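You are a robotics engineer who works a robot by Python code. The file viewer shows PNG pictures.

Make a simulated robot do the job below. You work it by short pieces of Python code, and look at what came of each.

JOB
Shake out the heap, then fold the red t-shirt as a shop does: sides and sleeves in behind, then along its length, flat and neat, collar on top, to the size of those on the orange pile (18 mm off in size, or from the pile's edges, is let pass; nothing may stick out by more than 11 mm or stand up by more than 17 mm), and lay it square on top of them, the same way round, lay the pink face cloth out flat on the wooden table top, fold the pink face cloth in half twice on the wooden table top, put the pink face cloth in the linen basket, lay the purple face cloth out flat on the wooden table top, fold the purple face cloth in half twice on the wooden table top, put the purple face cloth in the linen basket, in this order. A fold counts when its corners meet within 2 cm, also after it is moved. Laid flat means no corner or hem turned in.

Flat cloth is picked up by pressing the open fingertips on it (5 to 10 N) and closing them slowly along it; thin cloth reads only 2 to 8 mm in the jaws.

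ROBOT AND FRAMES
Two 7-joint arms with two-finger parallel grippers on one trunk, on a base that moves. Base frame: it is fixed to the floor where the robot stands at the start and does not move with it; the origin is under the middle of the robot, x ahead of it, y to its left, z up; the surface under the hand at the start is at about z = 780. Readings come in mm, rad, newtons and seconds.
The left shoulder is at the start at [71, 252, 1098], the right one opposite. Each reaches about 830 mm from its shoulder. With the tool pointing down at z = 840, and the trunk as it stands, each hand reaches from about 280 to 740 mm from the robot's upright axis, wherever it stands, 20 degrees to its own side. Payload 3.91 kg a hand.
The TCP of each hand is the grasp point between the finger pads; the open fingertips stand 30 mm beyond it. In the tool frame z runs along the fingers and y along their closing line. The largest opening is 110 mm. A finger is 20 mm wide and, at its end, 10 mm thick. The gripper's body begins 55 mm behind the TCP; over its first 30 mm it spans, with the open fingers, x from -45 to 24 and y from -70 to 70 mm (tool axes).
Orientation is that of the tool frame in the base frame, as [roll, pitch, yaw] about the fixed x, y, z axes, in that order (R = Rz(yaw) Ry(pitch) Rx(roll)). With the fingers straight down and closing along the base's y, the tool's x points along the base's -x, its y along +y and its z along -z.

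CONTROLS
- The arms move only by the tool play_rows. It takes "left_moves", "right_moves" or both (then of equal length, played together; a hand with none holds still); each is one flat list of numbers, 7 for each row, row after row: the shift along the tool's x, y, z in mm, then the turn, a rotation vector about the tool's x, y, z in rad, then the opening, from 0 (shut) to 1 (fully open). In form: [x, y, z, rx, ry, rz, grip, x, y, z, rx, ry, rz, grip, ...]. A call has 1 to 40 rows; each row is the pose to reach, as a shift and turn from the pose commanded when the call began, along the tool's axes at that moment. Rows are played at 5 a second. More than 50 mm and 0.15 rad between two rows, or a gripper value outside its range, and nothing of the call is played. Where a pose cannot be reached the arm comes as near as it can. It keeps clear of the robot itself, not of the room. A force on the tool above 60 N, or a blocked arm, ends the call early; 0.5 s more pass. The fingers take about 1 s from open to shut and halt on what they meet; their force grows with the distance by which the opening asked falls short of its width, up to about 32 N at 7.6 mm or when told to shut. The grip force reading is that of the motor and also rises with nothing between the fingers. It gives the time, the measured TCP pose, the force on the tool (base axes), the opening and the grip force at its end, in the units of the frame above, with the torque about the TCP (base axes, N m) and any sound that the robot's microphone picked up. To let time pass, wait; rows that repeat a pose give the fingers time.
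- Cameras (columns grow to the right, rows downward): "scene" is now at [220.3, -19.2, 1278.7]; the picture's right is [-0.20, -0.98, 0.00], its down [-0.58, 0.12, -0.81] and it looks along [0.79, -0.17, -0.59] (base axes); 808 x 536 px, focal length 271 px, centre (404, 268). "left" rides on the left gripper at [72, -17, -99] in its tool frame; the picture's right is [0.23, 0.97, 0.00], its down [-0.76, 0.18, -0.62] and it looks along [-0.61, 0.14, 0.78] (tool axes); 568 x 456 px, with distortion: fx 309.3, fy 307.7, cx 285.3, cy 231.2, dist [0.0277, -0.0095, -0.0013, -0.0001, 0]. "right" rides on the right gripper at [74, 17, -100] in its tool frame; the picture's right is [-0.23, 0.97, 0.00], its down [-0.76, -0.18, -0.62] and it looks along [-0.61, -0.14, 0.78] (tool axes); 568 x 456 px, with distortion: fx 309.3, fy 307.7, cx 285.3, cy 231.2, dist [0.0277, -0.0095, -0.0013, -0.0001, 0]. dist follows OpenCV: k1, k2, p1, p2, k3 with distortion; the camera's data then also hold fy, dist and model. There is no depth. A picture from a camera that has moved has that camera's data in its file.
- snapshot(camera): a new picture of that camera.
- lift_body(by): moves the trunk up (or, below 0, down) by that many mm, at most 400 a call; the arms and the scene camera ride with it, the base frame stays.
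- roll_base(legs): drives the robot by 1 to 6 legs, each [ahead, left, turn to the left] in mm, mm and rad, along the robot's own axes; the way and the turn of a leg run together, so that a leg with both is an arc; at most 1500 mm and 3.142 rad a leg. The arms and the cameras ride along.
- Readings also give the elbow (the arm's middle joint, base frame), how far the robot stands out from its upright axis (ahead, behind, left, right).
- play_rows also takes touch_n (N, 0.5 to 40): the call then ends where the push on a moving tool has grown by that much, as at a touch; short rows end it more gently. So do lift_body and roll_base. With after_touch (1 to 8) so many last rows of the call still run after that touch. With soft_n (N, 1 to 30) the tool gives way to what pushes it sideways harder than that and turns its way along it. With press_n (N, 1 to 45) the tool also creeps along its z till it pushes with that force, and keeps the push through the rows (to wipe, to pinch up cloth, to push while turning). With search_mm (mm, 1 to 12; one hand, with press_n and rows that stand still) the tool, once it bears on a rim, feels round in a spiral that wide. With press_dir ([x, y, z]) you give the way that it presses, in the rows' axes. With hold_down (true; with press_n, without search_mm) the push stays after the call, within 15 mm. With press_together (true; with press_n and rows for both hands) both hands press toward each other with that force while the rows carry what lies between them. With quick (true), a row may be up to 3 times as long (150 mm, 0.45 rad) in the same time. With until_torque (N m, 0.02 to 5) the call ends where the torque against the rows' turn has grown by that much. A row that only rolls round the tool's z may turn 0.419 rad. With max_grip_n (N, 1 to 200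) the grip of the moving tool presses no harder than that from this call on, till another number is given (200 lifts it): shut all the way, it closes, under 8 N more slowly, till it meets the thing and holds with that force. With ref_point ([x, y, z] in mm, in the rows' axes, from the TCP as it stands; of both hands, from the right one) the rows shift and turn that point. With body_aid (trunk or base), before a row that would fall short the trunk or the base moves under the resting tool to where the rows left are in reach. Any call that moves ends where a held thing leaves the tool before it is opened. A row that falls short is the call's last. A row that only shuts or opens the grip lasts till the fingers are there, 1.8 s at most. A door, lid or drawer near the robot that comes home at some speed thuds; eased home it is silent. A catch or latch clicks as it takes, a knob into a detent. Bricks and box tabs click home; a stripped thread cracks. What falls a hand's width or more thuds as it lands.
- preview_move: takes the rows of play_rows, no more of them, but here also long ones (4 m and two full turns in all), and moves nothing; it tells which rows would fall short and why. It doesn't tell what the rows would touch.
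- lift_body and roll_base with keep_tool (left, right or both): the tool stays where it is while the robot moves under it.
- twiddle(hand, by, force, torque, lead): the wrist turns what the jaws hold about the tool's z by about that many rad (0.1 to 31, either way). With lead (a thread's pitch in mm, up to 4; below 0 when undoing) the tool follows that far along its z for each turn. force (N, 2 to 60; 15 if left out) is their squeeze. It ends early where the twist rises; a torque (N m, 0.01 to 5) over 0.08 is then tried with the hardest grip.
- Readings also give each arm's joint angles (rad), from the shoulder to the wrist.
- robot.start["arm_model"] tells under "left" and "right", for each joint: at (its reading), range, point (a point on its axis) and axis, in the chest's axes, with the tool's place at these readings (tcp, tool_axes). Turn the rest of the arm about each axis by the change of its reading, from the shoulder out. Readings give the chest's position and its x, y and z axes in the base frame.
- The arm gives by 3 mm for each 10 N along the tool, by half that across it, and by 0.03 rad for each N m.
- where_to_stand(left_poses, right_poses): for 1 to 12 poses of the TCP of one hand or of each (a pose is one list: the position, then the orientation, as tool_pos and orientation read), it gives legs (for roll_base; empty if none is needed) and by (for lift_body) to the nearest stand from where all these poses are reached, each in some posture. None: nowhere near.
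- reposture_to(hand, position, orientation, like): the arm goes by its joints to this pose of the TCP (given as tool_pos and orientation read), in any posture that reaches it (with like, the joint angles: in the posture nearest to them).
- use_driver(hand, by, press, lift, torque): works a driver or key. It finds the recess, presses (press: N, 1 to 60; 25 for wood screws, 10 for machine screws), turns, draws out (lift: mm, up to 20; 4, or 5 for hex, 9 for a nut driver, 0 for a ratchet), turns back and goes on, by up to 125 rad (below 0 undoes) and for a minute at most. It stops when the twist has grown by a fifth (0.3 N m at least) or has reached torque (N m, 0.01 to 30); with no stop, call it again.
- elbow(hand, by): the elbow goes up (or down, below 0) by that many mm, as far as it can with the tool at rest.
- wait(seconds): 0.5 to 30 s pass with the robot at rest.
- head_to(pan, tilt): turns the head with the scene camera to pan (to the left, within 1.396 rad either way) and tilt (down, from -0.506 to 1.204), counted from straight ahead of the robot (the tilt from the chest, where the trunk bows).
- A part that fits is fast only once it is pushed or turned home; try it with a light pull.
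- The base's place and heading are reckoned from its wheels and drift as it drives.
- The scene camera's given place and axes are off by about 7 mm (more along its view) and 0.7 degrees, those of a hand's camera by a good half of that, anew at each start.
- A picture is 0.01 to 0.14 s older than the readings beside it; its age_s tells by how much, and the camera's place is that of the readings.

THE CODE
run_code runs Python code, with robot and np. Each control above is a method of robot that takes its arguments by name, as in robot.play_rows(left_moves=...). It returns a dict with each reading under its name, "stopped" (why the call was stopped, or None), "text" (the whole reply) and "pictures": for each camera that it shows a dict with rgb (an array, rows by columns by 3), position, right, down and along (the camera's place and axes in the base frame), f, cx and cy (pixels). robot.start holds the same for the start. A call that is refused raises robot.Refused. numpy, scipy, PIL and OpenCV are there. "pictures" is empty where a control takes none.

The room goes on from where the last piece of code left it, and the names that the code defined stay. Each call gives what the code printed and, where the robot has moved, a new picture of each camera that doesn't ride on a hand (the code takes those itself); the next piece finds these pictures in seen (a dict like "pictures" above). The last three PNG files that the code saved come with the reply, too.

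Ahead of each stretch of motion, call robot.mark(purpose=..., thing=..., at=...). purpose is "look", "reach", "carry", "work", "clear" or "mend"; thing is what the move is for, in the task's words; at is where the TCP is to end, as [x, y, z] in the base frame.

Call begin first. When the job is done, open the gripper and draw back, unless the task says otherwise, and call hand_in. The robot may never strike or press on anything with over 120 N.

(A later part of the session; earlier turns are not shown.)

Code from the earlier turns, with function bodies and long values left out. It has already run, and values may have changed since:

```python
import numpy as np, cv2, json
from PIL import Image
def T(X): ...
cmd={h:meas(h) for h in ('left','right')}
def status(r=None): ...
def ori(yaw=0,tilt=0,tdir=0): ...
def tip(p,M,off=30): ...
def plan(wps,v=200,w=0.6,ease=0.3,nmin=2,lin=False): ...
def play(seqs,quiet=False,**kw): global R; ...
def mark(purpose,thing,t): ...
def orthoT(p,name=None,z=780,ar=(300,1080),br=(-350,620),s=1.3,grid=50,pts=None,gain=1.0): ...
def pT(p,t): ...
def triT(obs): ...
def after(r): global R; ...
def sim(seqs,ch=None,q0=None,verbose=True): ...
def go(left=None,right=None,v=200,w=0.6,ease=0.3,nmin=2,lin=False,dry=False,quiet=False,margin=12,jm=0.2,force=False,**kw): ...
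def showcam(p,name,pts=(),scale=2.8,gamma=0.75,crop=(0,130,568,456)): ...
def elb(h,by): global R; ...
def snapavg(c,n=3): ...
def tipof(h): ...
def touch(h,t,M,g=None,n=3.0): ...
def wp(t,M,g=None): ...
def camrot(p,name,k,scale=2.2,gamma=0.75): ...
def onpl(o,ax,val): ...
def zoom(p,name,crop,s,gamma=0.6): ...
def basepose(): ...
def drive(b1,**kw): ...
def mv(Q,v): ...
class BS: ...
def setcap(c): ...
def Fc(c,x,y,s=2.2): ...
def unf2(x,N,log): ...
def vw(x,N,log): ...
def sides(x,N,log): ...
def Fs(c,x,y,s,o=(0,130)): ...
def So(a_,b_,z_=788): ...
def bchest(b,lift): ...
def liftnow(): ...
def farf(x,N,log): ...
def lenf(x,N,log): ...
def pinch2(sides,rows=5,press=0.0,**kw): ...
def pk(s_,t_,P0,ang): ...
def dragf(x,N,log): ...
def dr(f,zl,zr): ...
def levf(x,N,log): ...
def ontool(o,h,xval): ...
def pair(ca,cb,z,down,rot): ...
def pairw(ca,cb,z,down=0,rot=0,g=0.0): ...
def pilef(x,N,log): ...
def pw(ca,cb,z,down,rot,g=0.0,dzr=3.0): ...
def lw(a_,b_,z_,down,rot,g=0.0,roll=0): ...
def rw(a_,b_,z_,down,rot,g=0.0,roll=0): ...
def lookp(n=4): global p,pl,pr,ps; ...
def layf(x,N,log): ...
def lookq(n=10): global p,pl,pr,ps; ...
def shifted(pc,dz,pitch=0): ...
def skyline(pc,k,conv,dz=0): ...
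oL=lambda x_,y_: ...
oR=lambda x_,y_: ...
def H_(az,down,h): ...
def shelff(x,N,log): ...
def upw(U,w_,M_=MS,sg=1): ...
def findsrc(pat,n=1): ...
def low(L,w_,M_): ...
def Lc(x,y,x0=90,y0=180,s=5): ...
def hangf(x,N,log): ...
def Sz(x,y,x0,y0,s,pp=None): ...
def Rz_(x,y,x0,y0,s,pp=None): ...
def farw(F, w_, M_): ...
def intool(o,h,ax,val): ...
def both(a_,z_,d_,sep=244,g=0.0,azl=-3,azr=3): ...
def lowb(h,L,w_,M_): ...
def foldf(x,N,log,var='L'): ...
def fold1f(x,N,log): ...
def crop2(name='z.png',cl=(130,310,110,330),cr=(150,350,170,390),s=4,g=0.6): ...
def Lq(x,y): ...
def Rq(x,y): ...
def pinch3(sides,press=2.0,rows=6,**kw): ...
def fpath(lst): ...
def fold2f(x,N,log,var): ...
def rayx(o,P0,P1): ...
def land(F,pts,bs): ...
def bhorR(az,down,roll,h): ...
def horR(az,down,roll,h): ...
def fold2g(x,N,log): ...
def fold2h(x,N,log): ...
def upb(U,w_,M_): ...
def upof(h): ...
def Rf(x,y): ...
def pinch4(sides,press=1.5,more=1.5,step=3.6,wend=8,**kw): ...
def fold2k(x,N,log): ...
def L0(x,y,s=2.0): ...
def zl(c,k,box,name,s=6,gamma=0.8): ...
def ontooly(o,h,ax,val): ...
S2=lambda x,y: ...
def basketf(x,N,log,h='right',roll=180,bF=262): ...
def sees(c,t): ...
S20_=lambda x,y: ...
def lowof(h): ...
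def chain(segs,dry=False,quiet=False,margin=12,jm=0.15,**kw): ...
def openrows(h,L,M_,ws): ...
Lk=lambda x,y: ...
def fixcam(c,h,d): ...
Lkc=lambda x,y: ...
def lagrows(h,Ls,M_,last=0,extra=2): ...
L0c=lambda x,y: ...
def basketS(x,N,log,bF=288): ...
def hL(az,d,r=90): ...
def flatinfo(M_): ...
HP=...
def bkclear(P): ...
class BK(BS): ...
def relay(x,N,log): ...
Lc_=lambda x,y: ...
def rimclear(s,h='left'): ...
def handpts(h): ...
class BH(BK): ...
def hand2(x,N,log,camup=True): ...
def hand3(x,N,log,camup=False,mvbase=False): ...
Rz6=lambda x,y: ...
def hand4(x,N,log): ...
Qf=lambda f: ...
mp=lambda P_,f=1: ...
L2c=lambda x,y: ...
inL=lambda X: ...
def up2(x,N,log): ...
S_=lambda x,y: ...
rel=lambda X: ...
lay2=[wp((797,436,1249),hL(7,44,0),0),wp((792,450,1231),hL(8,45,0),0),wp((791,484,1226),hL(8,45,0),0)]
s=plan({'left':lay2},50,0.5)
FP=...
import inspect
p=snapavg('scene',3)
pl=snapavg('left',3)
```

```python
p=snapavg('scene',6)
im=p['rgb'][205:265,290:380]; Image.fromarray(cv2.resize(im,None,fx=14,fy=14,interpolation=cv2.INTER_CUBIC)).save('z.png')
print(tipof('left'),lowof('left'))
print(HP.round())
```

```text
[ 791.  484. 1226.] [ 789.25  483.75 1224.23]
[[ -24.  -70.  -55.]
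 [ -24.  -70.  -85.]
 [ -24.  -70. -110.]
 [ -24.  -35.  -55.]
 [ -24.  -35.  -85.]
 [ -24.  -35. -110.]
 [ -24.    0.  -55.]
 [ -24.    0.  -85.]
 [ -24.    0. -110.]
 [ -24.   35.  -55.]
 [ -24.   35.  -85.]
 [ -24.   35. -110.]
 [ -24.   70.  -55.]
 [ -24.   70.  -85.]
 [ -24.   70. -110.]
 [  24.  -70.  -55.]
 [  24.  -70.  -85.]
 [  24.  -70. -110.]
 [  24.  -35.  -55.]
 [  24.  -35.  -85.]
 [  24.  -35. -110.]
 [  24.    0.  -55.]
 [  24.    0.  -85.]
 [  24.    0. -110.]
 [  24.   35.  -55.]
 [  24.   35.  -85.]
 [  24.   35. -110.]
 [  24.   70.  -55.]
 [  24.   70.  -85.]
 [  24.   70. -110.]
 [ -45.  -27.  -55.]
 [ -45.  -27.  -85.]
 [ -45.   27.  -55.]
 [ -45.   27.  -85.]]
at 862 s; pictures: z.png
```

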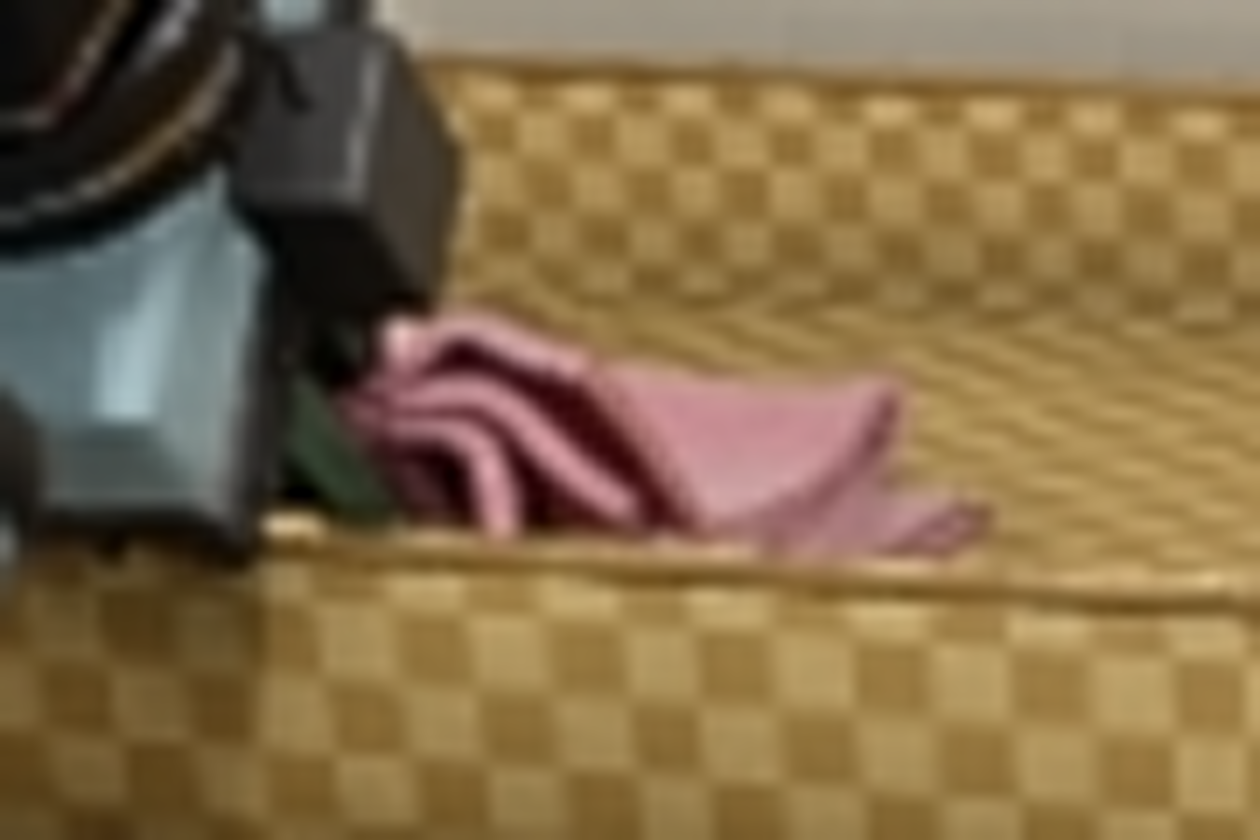

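```python
for d,t in [(45,(788,484,1221)),(50,(789,486,1214)),(54,(789,487,1210)),(58,(787,487,1208))]:
    s=go(left=[wp(t,hL(8,d,0),0)],v=40,w=0.2,dry=True); print(d,rimclear(s))
print(robot.start['arm_model']['left'])
```

```text
sim left ikerr 0.0 jm 0.37 j6 {'wall': (31, 'cam'), 'shelf': (45, 'body'), 'basket': (12, 'body')} q [ 1.53  0.32 -0.25  1.19  0.3  -1.64 -1.38] elb [ 408.  480. 1167.]
3 rows: every row is in reach
45 8.3
  sim left ikerr 0.2 jm 0.34 j6 {'wall': (28, 'cam'), 'shelf': (45, 'body'), 'basket': (8, 'body')} q [ 1.59  0.3  -0.26  1.08  0.31 -1.67 -1.4 ] elb [ 412.  475. 1185.]
4 rows: every row is in reach
50 7.6
  sim left ikerr 0.2 jm 0.31 j6 {'wall': (26, 'cam'), 'shelf': (47, 'body'), 'basket': (5, 'body')} q [ 1.64  0.29 -0.27  0.97  0.31 -1.69 -1.42] elb [ 416.  471. 1201.]
6 rows: every row is in reach
54 9.2
  sim left ikerr 0.2 jm 0.29 j6 {'wall': (25, 'cam'), 'shelf': (49, 'body'), 'basket': (2, 'body')} q [ 1.69  0.27 -0.28  0.87  0.32 -1.72 -1.44] elb [ 418.  466. 1218.]
8 rows: every row is in reach
58 12.4
{'at': [2.19528, 0.41347, -1.40621, 1.92859, -1.40586, 1.73067, -1.6085], 'range': [[-1.15192, 2.96706], [-0.40143, 2.56563], [-2.56563, 2.56563], [0.03491, 2.51327], [-2.86234, 2.86234], [-2.00713, 2.00713], [-3.00197, 3.00197]], 'point': [[20.0, 182.0, 0.0], [20.0, 252.0, 0.0], [94.2, 292.1, 53.5], [274.0, 358.6, 189.1], [292.5, 263.4, 223.1], [282.3, 57.3, 255.3], [309.6, 57.3, 207.5]], 'axis': [[0.0, -1.0, 0.0], [-0.5846, 0.0, 0.8113], [-0.7429, -0.4019, -0.5354], [0.6302, -0.15, -0.7618], [0.0487, 0.9869, -0.154], [0.8679, 0.0346, 0.4956], [-0.4958, -0.0014, 0.8684]], 'slides': [False, False, False, False, False, False, False], 'tcp': [376.5, 57.5, 90.3], 'tool_axes': [[-0.8684, 0.0031, -0.4958], [0.002, 1.0, 0.0027], [0.4958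, 0.0014, -0.8684]]}
at 862 s; pictures: scene
```

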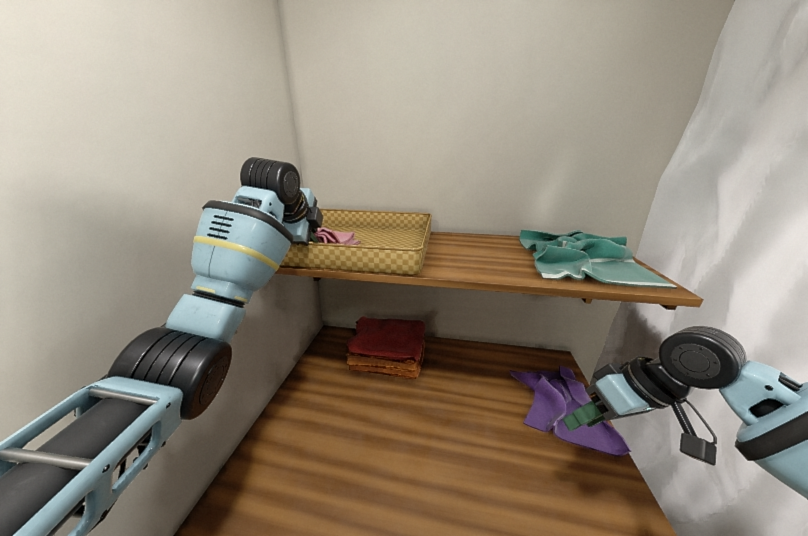

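```python
M_=hL(8,46,0)
mark('carry','pink face cloth',(788,486,1221))
go(left=[wp((788,486,1221),M_,0)],v=30,w=0.2,margin=-20,jm=0.1,quiet=True)
mark('clear','pink face cloth',(795,487,1232))
L_=np.array(tipof('left'))-M_[:,1]*np.sign(M_[2,1])*4
chain([dict(left=openrows('left',L_,M_,[16,24,32]),rows=True)],margin=-20,jm=0.1)
p=snapavg('scene',5); pl=snapavg('left',3); plc=fixcam(pl,'left',(4.5,0,2.3))
zoom(p,'z.png',(290,205,380,265),14,0.9); camrot(pl,'l.png',0,2.0,0.75)
```

```text
left joints allow a turn about the tool's z of: [1.92, -5.061]|stops so far: 6
  sim left ikerr 0.1 jm 0.37 j6 {'wall': (28, 'cam'), 'shelf': (48, 'body'), 'basket': (6, 'body')} q [ 1.59  0.31 -0.26  1.09  0.3  -1.62 -1.4 ] elb [ 412.  476. 1185.]
left joints allow a turn about the tool's z of: [1.92, -5.061]|stops so far: 6
t 863.8 stopped None
  left [ 775.5  485.6 1249.7] z [ 0.69  0.1  -0.72] y [0.71 0.1  0.69] w 32.0 gf 0.2 F [-0.1 -1.7 -0.2] elb [ 412.  477. 1185.] q [ 1.59  0.31 -0.26  1.09  0.3  -1.62 -1.4 ]
  right [ 593.9 -102.8 1022.3] z [ 0.15  0.4  -0.9 ] y [-0.51  0.81  0.27] w 42.2 gf 0.0 F [0.9 0.1 0.1] elb [ 319. -349. 1121.] q [ 1.28  0.82 -0.91  1.68  1.44 -1.45  0.2 ]
at 864 s; pictures: scene, z.png, l.png
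```

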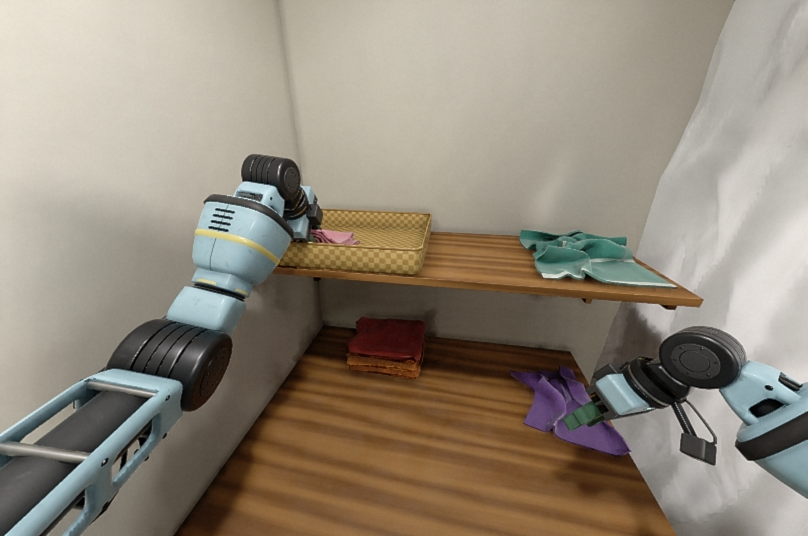

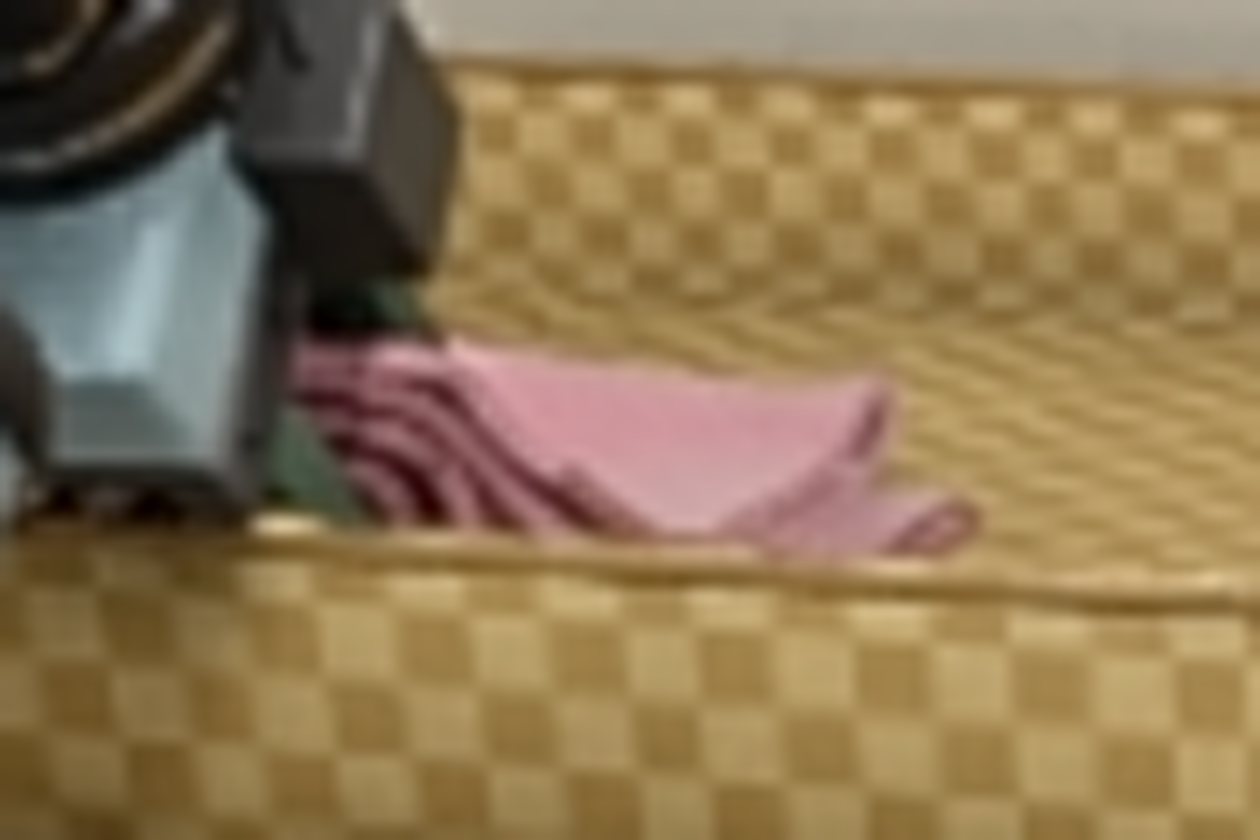

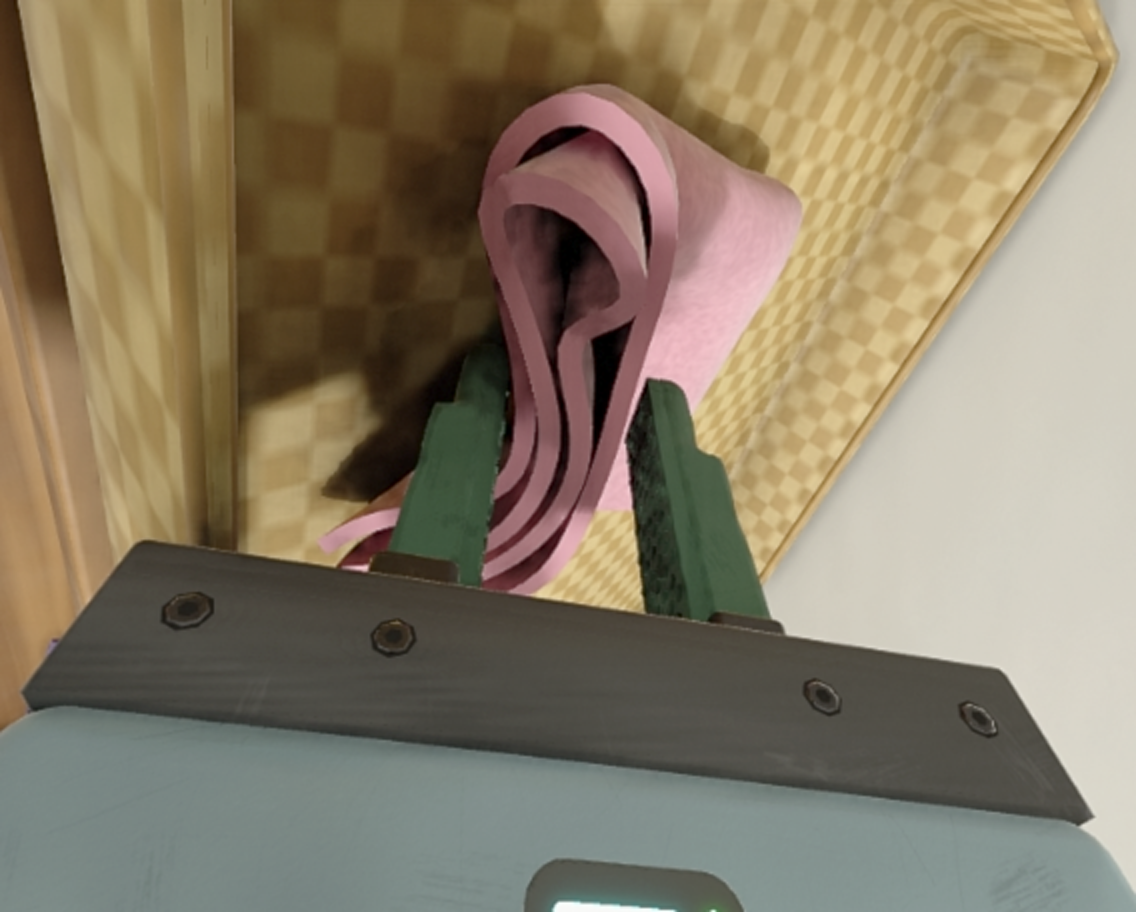

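```python
t0=tipof('left'); M_=cmd['left'][1]
t1=t0-M_[:,2]*22+np.array([-3,6,-3]); t2=t0-M_[:,2]*46+np.array([-2,10,-2])
s=go(left=[wp(t1,M_,0.31),wp(t2,M_,0.31)],v=35,dry=True); print(rimclear(s),t1,t2)
mark('clear','pink face cloth',t2)
go(left=[wp(t1,M_,0.31),wp(t2,M_,0.31)],v=35,margin=-20,jm=0.1)
p=snapavg('scene',5); pl=snapavg('left',3); plc=fixcam(pl,'left',(4.5,0,2.3))
zoom(p,'z.png',(290,205,380,265),14,0.9); camrot(pl,'l.png',0,2.0,0.75)
```

```text
sim left ikerr 0.1 jm 0.25 j6 {'wall': (22, 'cam'), 'shelf': (54, 'body'), 'basket': (8, 'body')} q [ 1.59  0.34 -0.23  1.23  0.32 -1.76 -1.39] elb [ 409.  488. 1187.]
9 rows: every row is in reach
18.2 [ 778.41  491.07 1242.16] [ 762.9   492.75 1260.43]
  sim left ikerr 0.1 jm 0.25 j6 {'wall': (22, 'cam'), 'shelf': (54, 'body'), 'basket': (8, 'body')} q [ 1.59  0.34 -0.23  1.23  0.32 -1.76 -1.39] elb [ 409.  488. 1187.]
left joints allow a turn about the tool's z of: [1.92, -5.061]|stops so far: 6
t 866.1 stopped None
  left [ 741.2  490.7 1281.4] z [ 0.69  0.1  -0.72] y [0.71 0.1  0.69] w 32.0 gf 0.0 F [ 0.3 -1.7 -0.3] elb [ 408.  489. 1186.] q [ 1.59  0.35 -0.24  1.24  0.33 -1.76 -1.39]
  right [ 593.9 -102.8 1022.3] z [ 0.15  0.4  -0.9 ] y [-0.51  0.81  0.27] w 42.2 gf 0.1 F [ 0.9  0.2 -0.1] elb [ 319. -349. 1121.] q [ 1.28  0.82 -0.91  1.68  1.44 -1.45  0.2 ]
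at 866 s; pictures: scene, z.png, l.png
```

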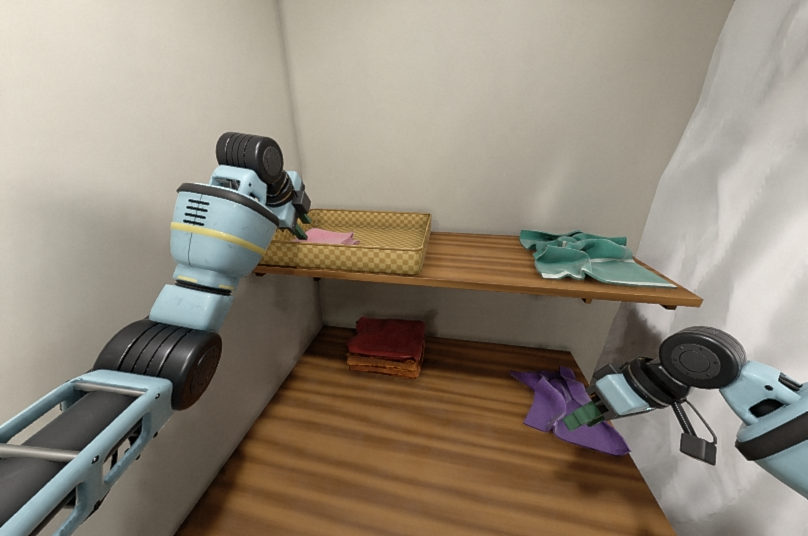

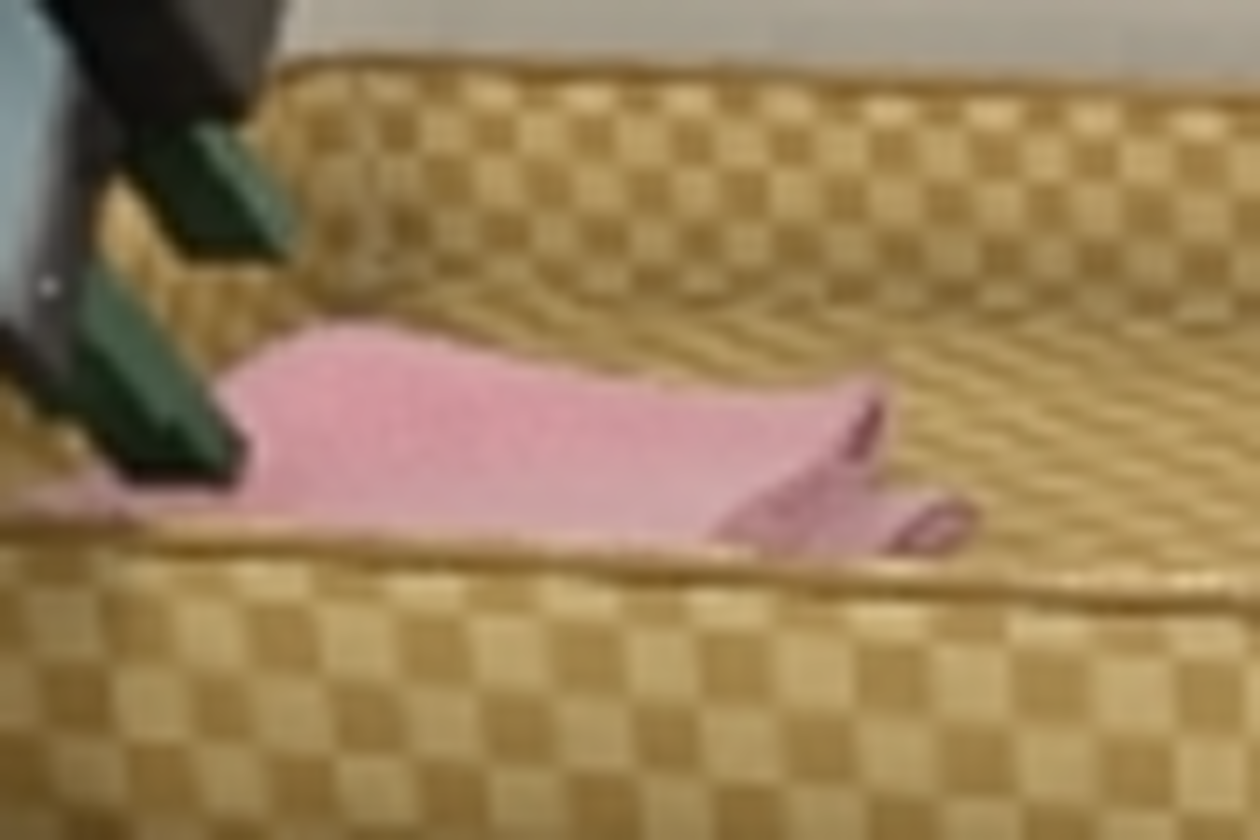

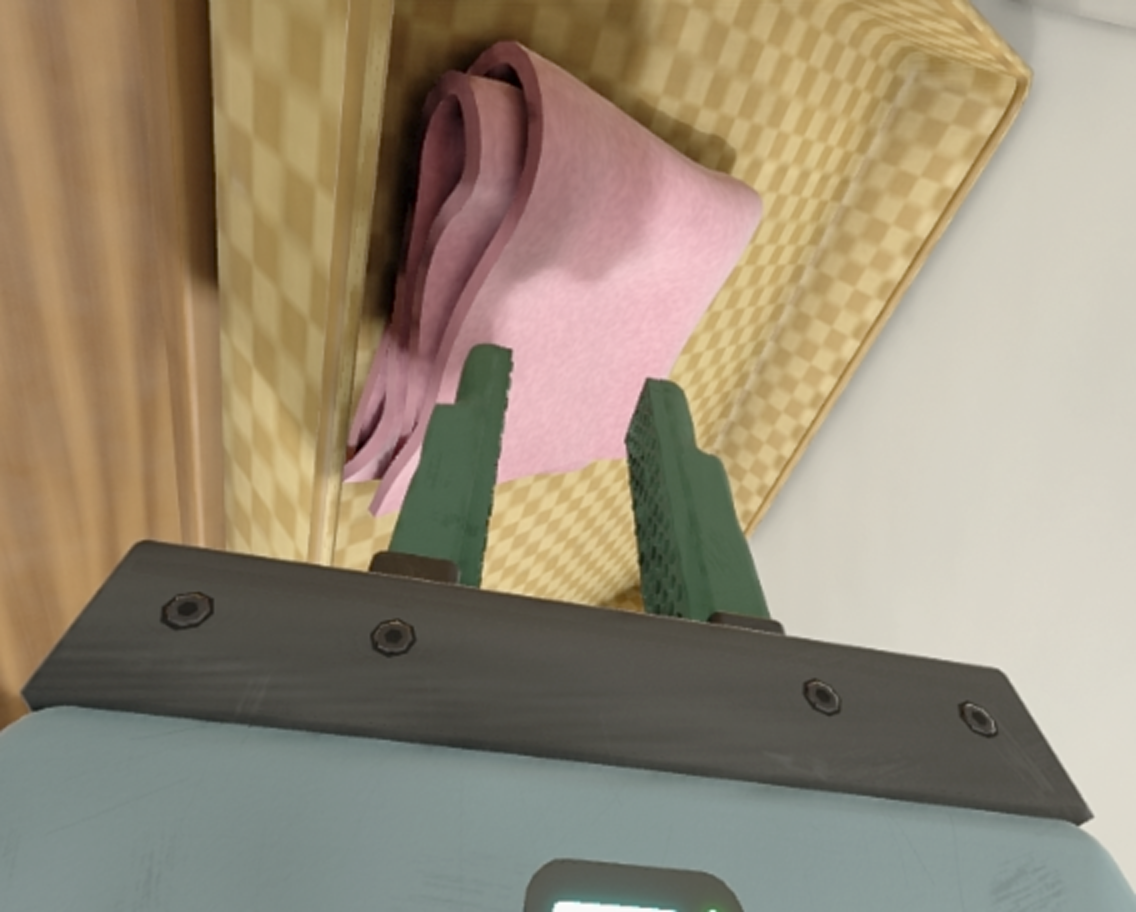

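```python
pl=snapavg('left',8); plc=fixcam(pl,'left',(4.5,0,2.3)); PL1=plc
im=pl['rgb'][165:270,160:240]; im=(255*(im/255.)**0.7).astype(np.uint8)
Image.fromarray(cv2.resize(im,None,fx=12,fy=12,interpolation=cv2.INTER_CUBIC)).save('z.png')
orthoT(plc,'o.png',z=1205,ar=(700,980),br=(330,600),s=4,grid=20)
print(T(plc['position']))
```

```text
[ 644.28  561.18 1342.27]
at 866 s; pictures: z.png, o.png
```

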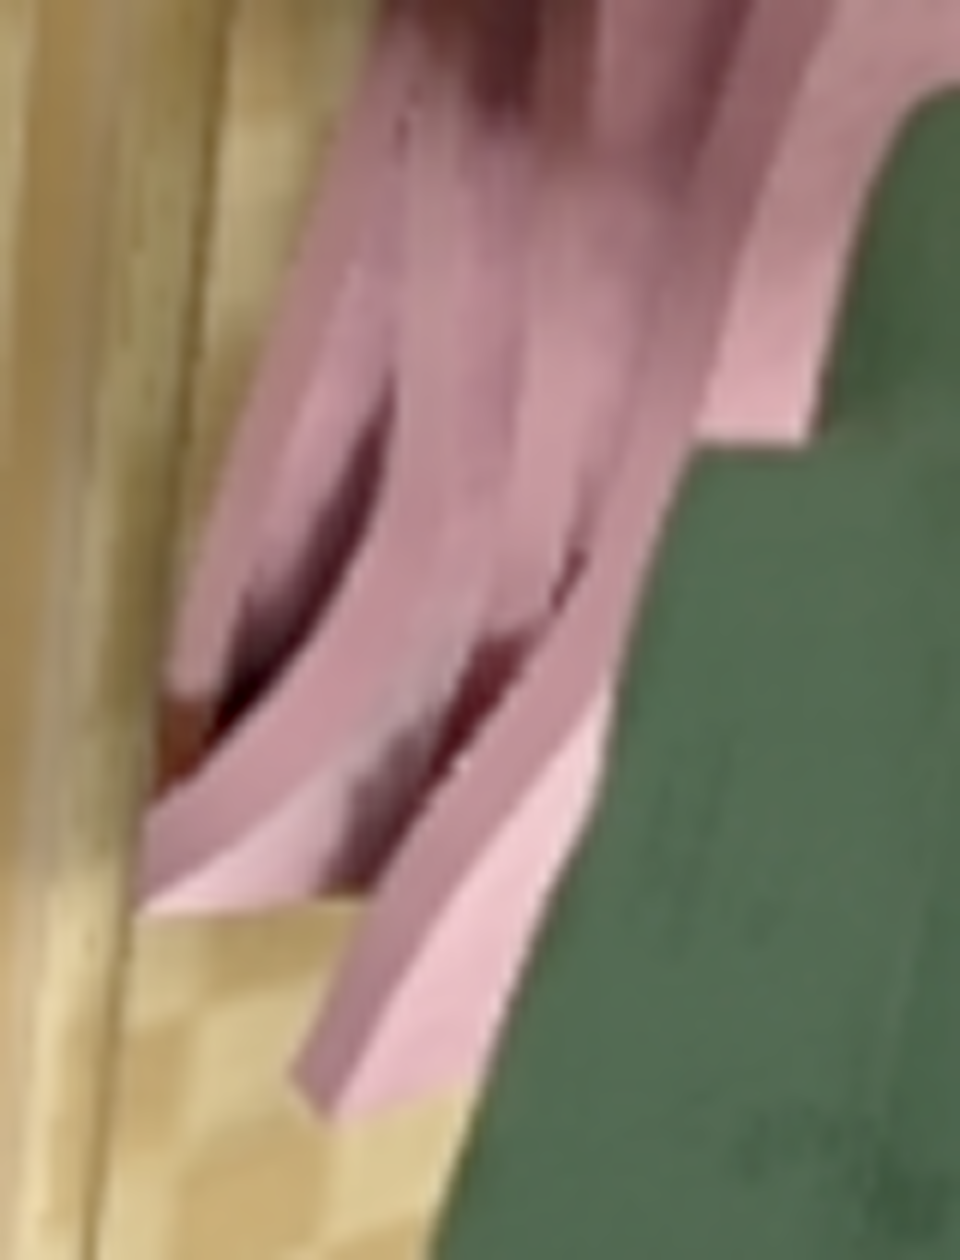

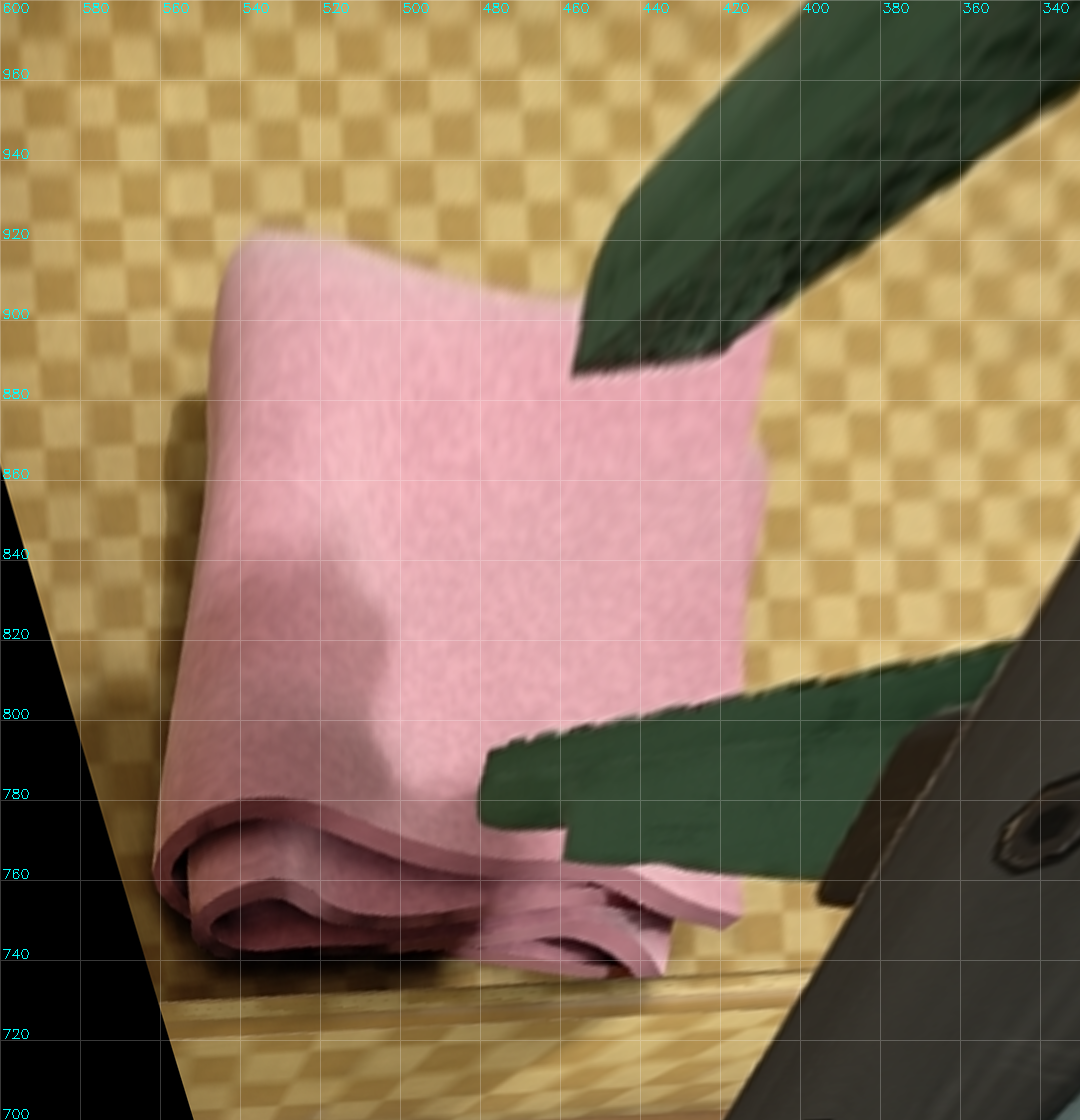

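```python
def campose(h,t,M_):
    off={'left':np.array([72,-17,-99.]),'right':np.array([74,17,-100.])}[h]
    return tip(t,M_)+M_@off
for az,d,t in [(8,52,(770,405,1268)),(8,58,(775,405,1262)),(25,55,(770,400,1265)),(35,52,(775,400,1262))]:
    M_=hL(az,d,0)
    s=go(left=[wp((765,470,1272),hL(8,48,0),0.29),wp(t,M_,0.29)],v=80,w=0.4,dry=True); print(az,d,rimclear(s),campose('left',t,M_).round())
```

```text
sim left ikerr 0.3 jm 0.18 j6 {'wall': (26, 'cam'), 'basket': (42, 'body')} q [ 1.71  0.18 -0.32  1.08  0.28 -1.82 -1.29] elb [ 425.  433. 1221.]
8 rows: every row is in reach
8 52 58.5 [ 668.  463. 1359.]
  sim left ikerr 0.1 jm 0.18 j6 {'wall': (26, 'cam'), 'basket': (36, 'body')} q [ 1.79  0.15 -0.32  0.88  0.29 -1.82 -1.32] elb [ 426.  423. 1250.]
8 rows: every row is in reach
8 58 58.6 [ 683.  465. 1362.]
  sim left ikerr 0.1 jm 0.14 j6 {'wall': (27, 'cam'), 'basket': (33, 'body')} q [ 1.78  0.1  -0.37  0.91  0.12 -1.86 -1.04] elb [ 428.  405. 1245.]
8 rows: every row is in reach
25 55 56.7 [ 660.  428. 1361.]
  sim left ikerr 0.1 jm 0.16 j6 {'wall': (26, 'cam'), 'basket': (19, 'body')} q [ 1.79  0.06 -0.41  0.85  0.01 -1.84 -0.89] elb [ 429.  391. 1248.]
10 rows: every row is in reach
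35 52 41.1 [ 658.  406. 1353.]
at 866 s; pictures: scene
```

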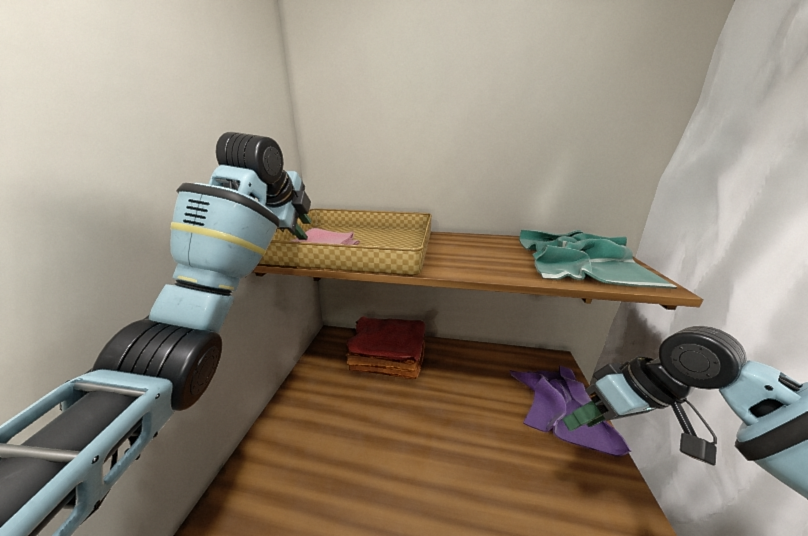

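```python
t=(792,392,1246); M_=hL(25,50,0)
w=[wp((772,462,1268),hL(12,47,0),0.29),wp(t,M_,0.29)]
s=go(left=w,v=90,w=0.4,dry=True); print(rimclear(s),campose('left',t,M_).round())
mark('look','pink face cloth',t)
go(left=w,v=90,w=0.4,margin=5,jm=0.1)
p=snapavg('scene',3); pl=snapavg('left',8); plc=fixcam(pl,'left',(4.5,0,2.3)); PL2=plc
camrot(pl,'l.png',0,2.0,0.75); orthoT(plc,'o.png',z=1205,ar=(700,980),br=(330,600),s=4,grid=20)
```

```text
sim left ikerr 0.1 jm 0.24 j6 {'wall': (29, 'cam'), 'shelf': (74, 'body'), 'basket': (2, 'body')} q [ 1.73  0.08 -0.39  0.92  0.07 -1.75 -1.01] elb [ 429.  400. 1226.]
8 rows: every row is in reach
22.4 [ 675.  417. 1334.]
  sim left ikerr 0.1 jm 0.24 j6 {'wall': (29, 'cam'), 'shelf': (74, 'body'), 'basket': (2, 'body')} q [ 1.73  0.08 -0.39  0.92  0.07 -1.75 -1.01] elb [ 429.  400. 1226.]
  sim left ikerr 0.1 jm 0.24 j6 {'wall': (29, 'cam'), 'shelf': (74, 'body'), 'basket': (2, 'body')} q [ 1.73  0.08 -0.39  0.92  0.07 -1.75 -1.01] elb [ 429.  400. 1226.]
Traceback (most recent call last):
  File "code490", line 5, in <module>
    go(left=w,v=90,w=0.4,margin=5,jm=0.1)
    ~~^^^^^^^^^^^^^^^^^^^^^^^^^^^^^^^^^^^
  File "code30", line 34, in go
    if worst<margin: sim(s); raise RuntimeError('clearance %.0f'%worst)
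                             ^^^^^^^^^^^^^^^^^^^^^^^^^^^^^^^^^^^^^^^^^^
RuntimeError: clearance 2
at 866 s; pictures: scene
```

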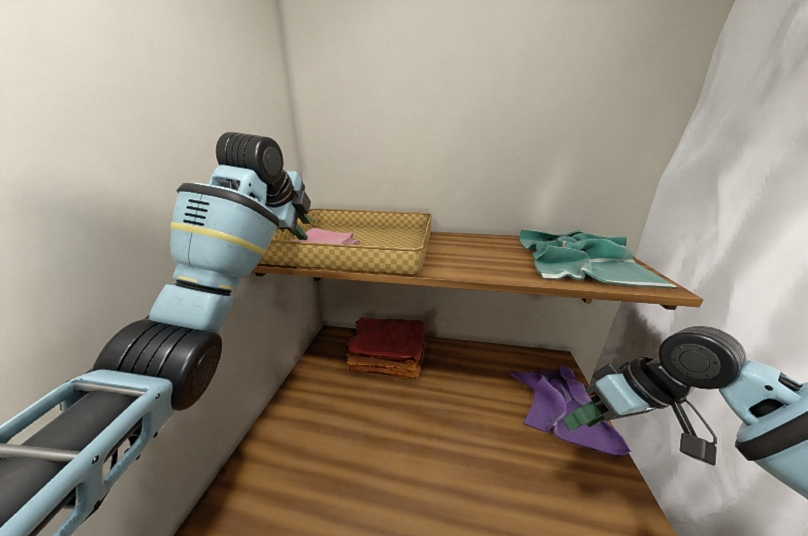

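```python
t=(790,392,1250); M_=hL(25,50,0)
w=[wp((772,462,1268),hL(12,47,0),0.29),wp(t,M_,0.29)]
mark('look','pink face cloth',t)
go(left=w,v=90,w=0.4,margin=0,jm=0.1)
p=snapavg('scene',3); pl=snapavg('left',8); plc=fixcam(pl,'left',(4.5,0,2.3)); PL2=plc
camrot(pl,'l.png',0,2.0,0.75); orthoT(plc,'o.png',z=1205,ar=(700,980),br=(330,600),s=4,grid=20)
```

```text
sim left ikerr 0.1 jm 0.23 j6 {'wall': (29, 'cam'), 'shelf': (78, 'body'), 'basket': (6, 'body')} q [ 1.73  0.08 -0.39  0.93  0.08 -1.76 -1.02] elb [ 429.  400. 1228.]
left joints allow a turn about the tool's z of: [2.269, -4.363]|stops so far: 6
t 868.1 stopped None
  left [ 771.7  384.5 1272. ] z [ 0.58  0.28 -0.77] y [0.69 0.32 0.64] w 32.0 gf 0.1 F [ 0.  -1.3  0. ] elb [ 429.  401. 1227.] q [ 1.73  0.09 -0.4   0.94  0.08 -1.76 -1.01]
  right [ 594.  -102.6 1022.4] z [ 0.15  0.4  -0.9 ] y [-0.51  0.81  0.27] w 42.2 gf 0.1 F [0.9 0.1 0. ] elb [ 319. -349. 1121.] q [ 1.28  0.82 -0.91  1.68  1.44 -1.45  0.2 ]
at 868 s; pictures: scene, l.png, o.png
```

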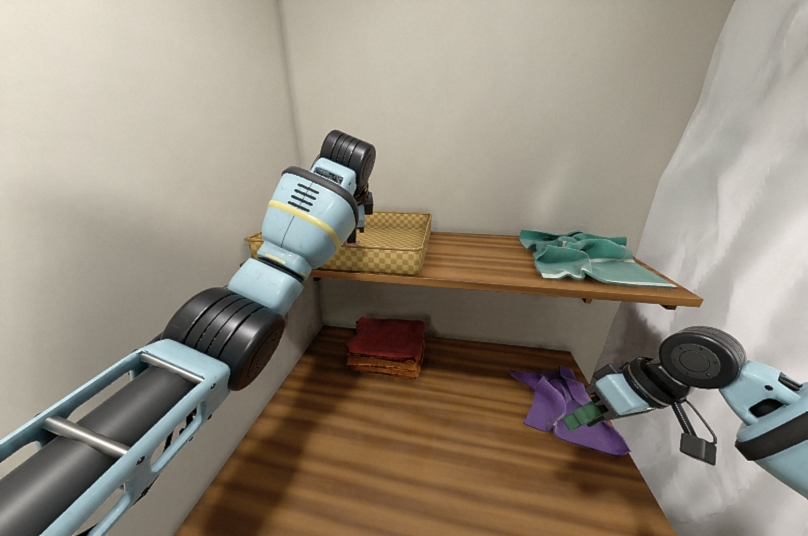

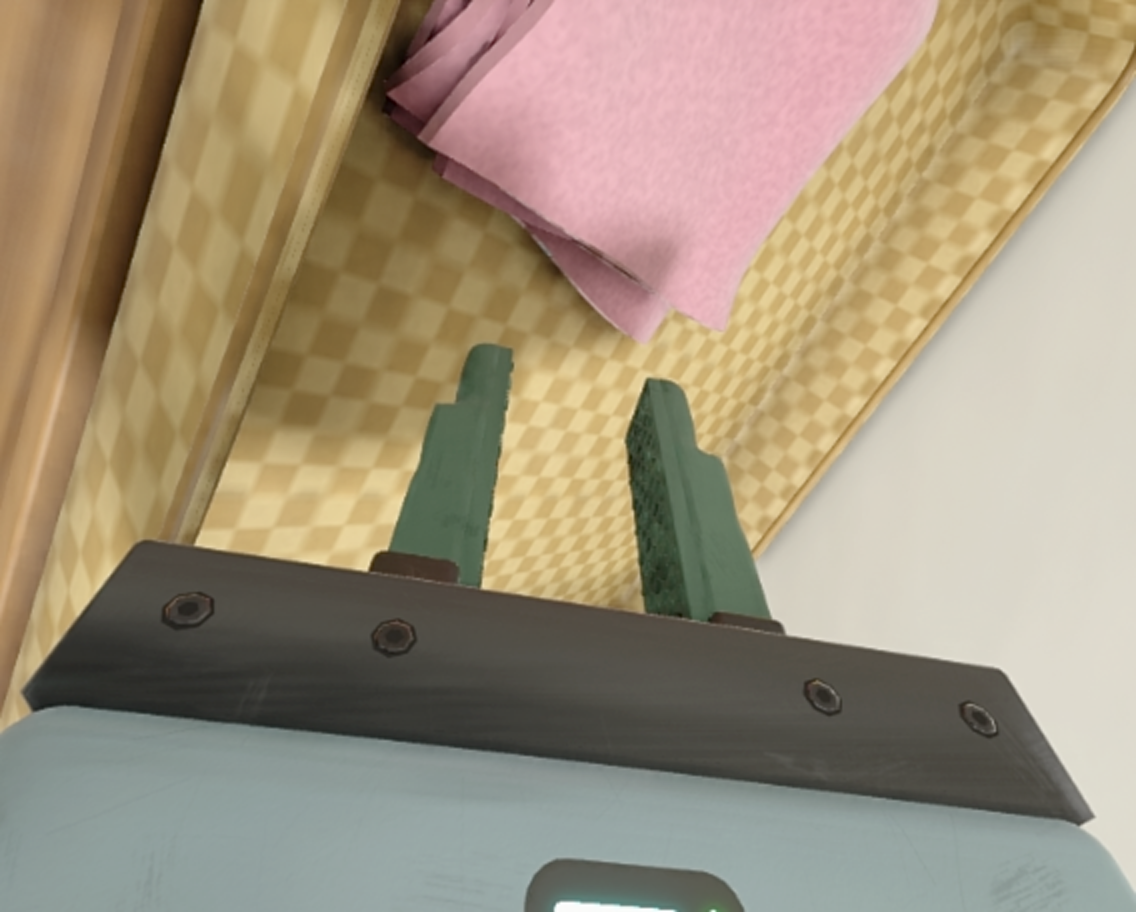

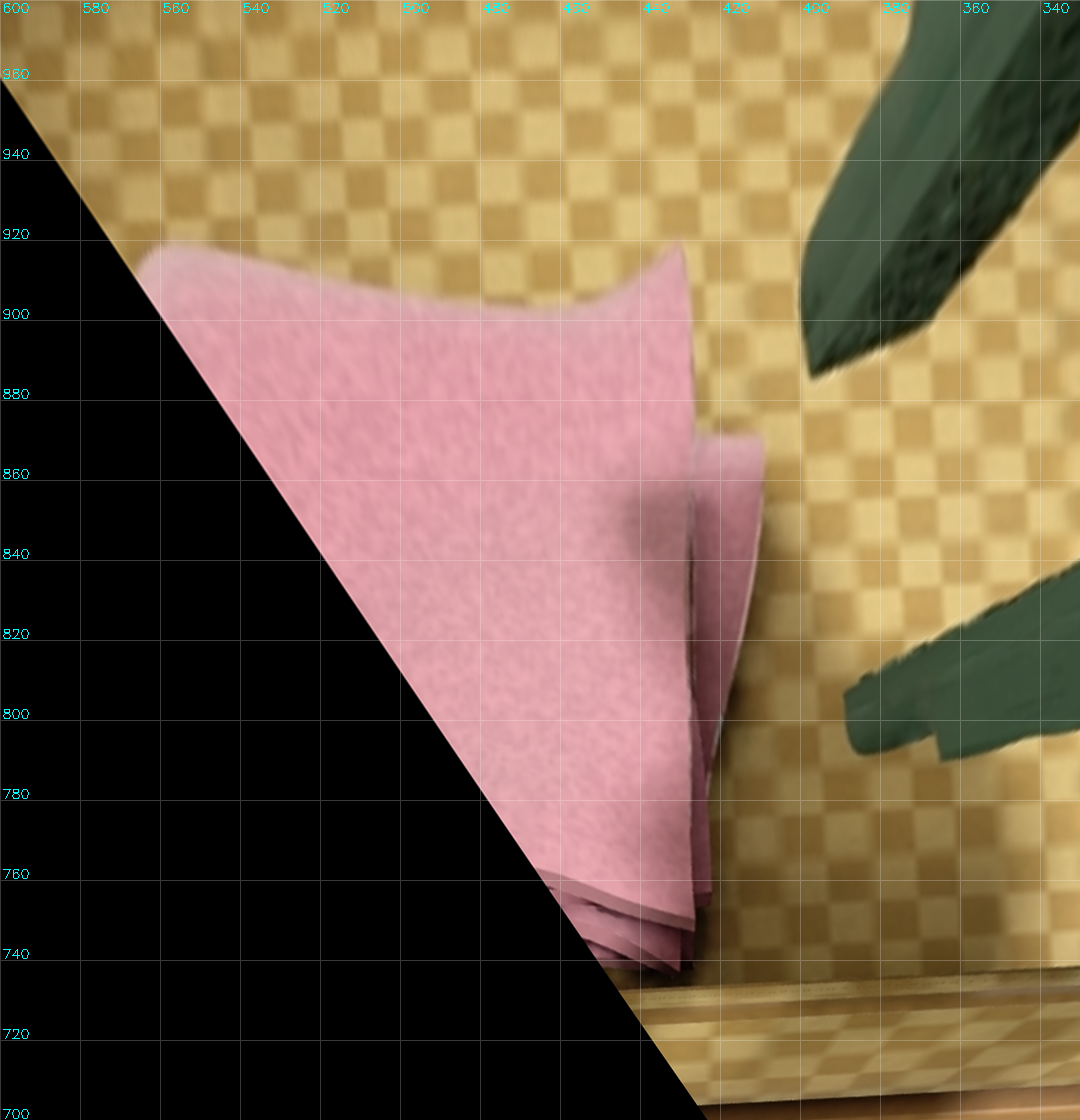

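```python
im=pl['rgb'][20:115,180:275]; im=(255*(im/255.)**0.55).astype(np.uint8)
Image.fromarray(cv2.resize(im,None,fx=12,fy=12,interpolation=cv2.INTER_CUBIC)).save('z.png')
o1=lambda x,y:(PL1,160+(x+0.5)/12-0.5,165+(y+0.5)/12-0.5)
o2=lambda x,y:(PL2,180+(x+0.5)/12-0.5,20+(y+0.5)/12-0.5)
```

```text
at 868 s; pictures: z.png
```

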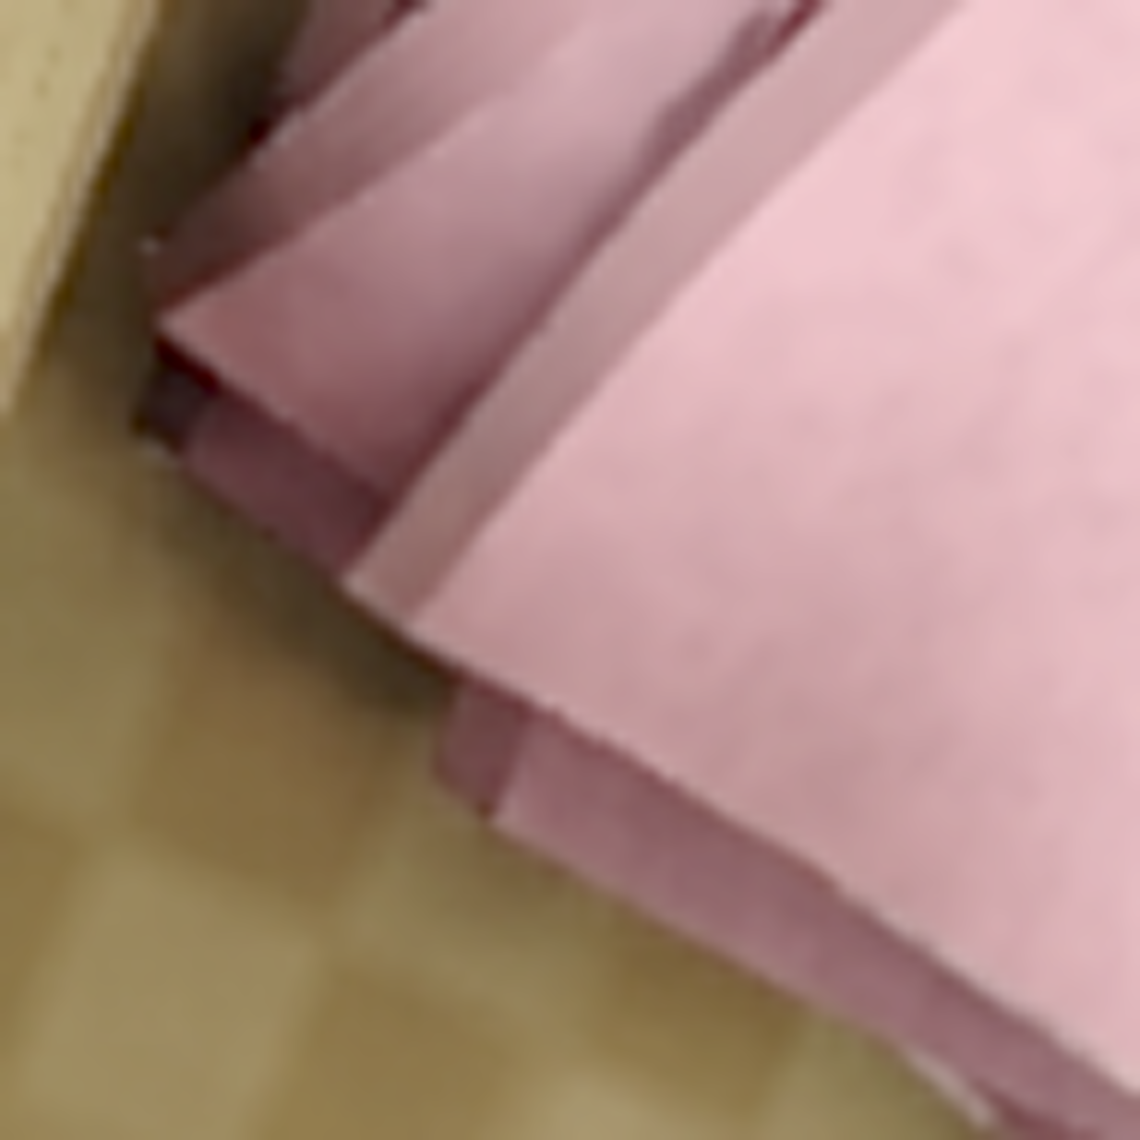

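```python
c4=triT([o1(312,1100),o2(380,605)]); c2=triT([o1(135,875),o2(150,290)]); print(c4,c2)
for z in (1198,1201,1204): print('L1',z,onpl(o2(158,445),2,z))
for z in (1204,1208,1212): print('L3',z,onpl(o2(465,795),2,z))
print(T(PL2['position']))
```

```text
(array([ 742.7,  426.5, 1214.2]), [0.3, 0.3]) (array([ 739.9,  431.2, 1198.7]), [0.0, 0.0])
L1 1198 [ 742.9  427.  1198. ]
L1 1201 [ 741.2  427.  1201. ]
L1 1204 [ 739.4  426.9 1204. ]
L3 1204 [ 756.2  422.5 1204. ]
L3 1208 [ 753.5  422.6 1208. ]
L3 1212 [ 750.7  422.6 1212. ]
[ 662.7   424.76 1338.72]
at 868 s; pictures: none, as the robot has not moved
```

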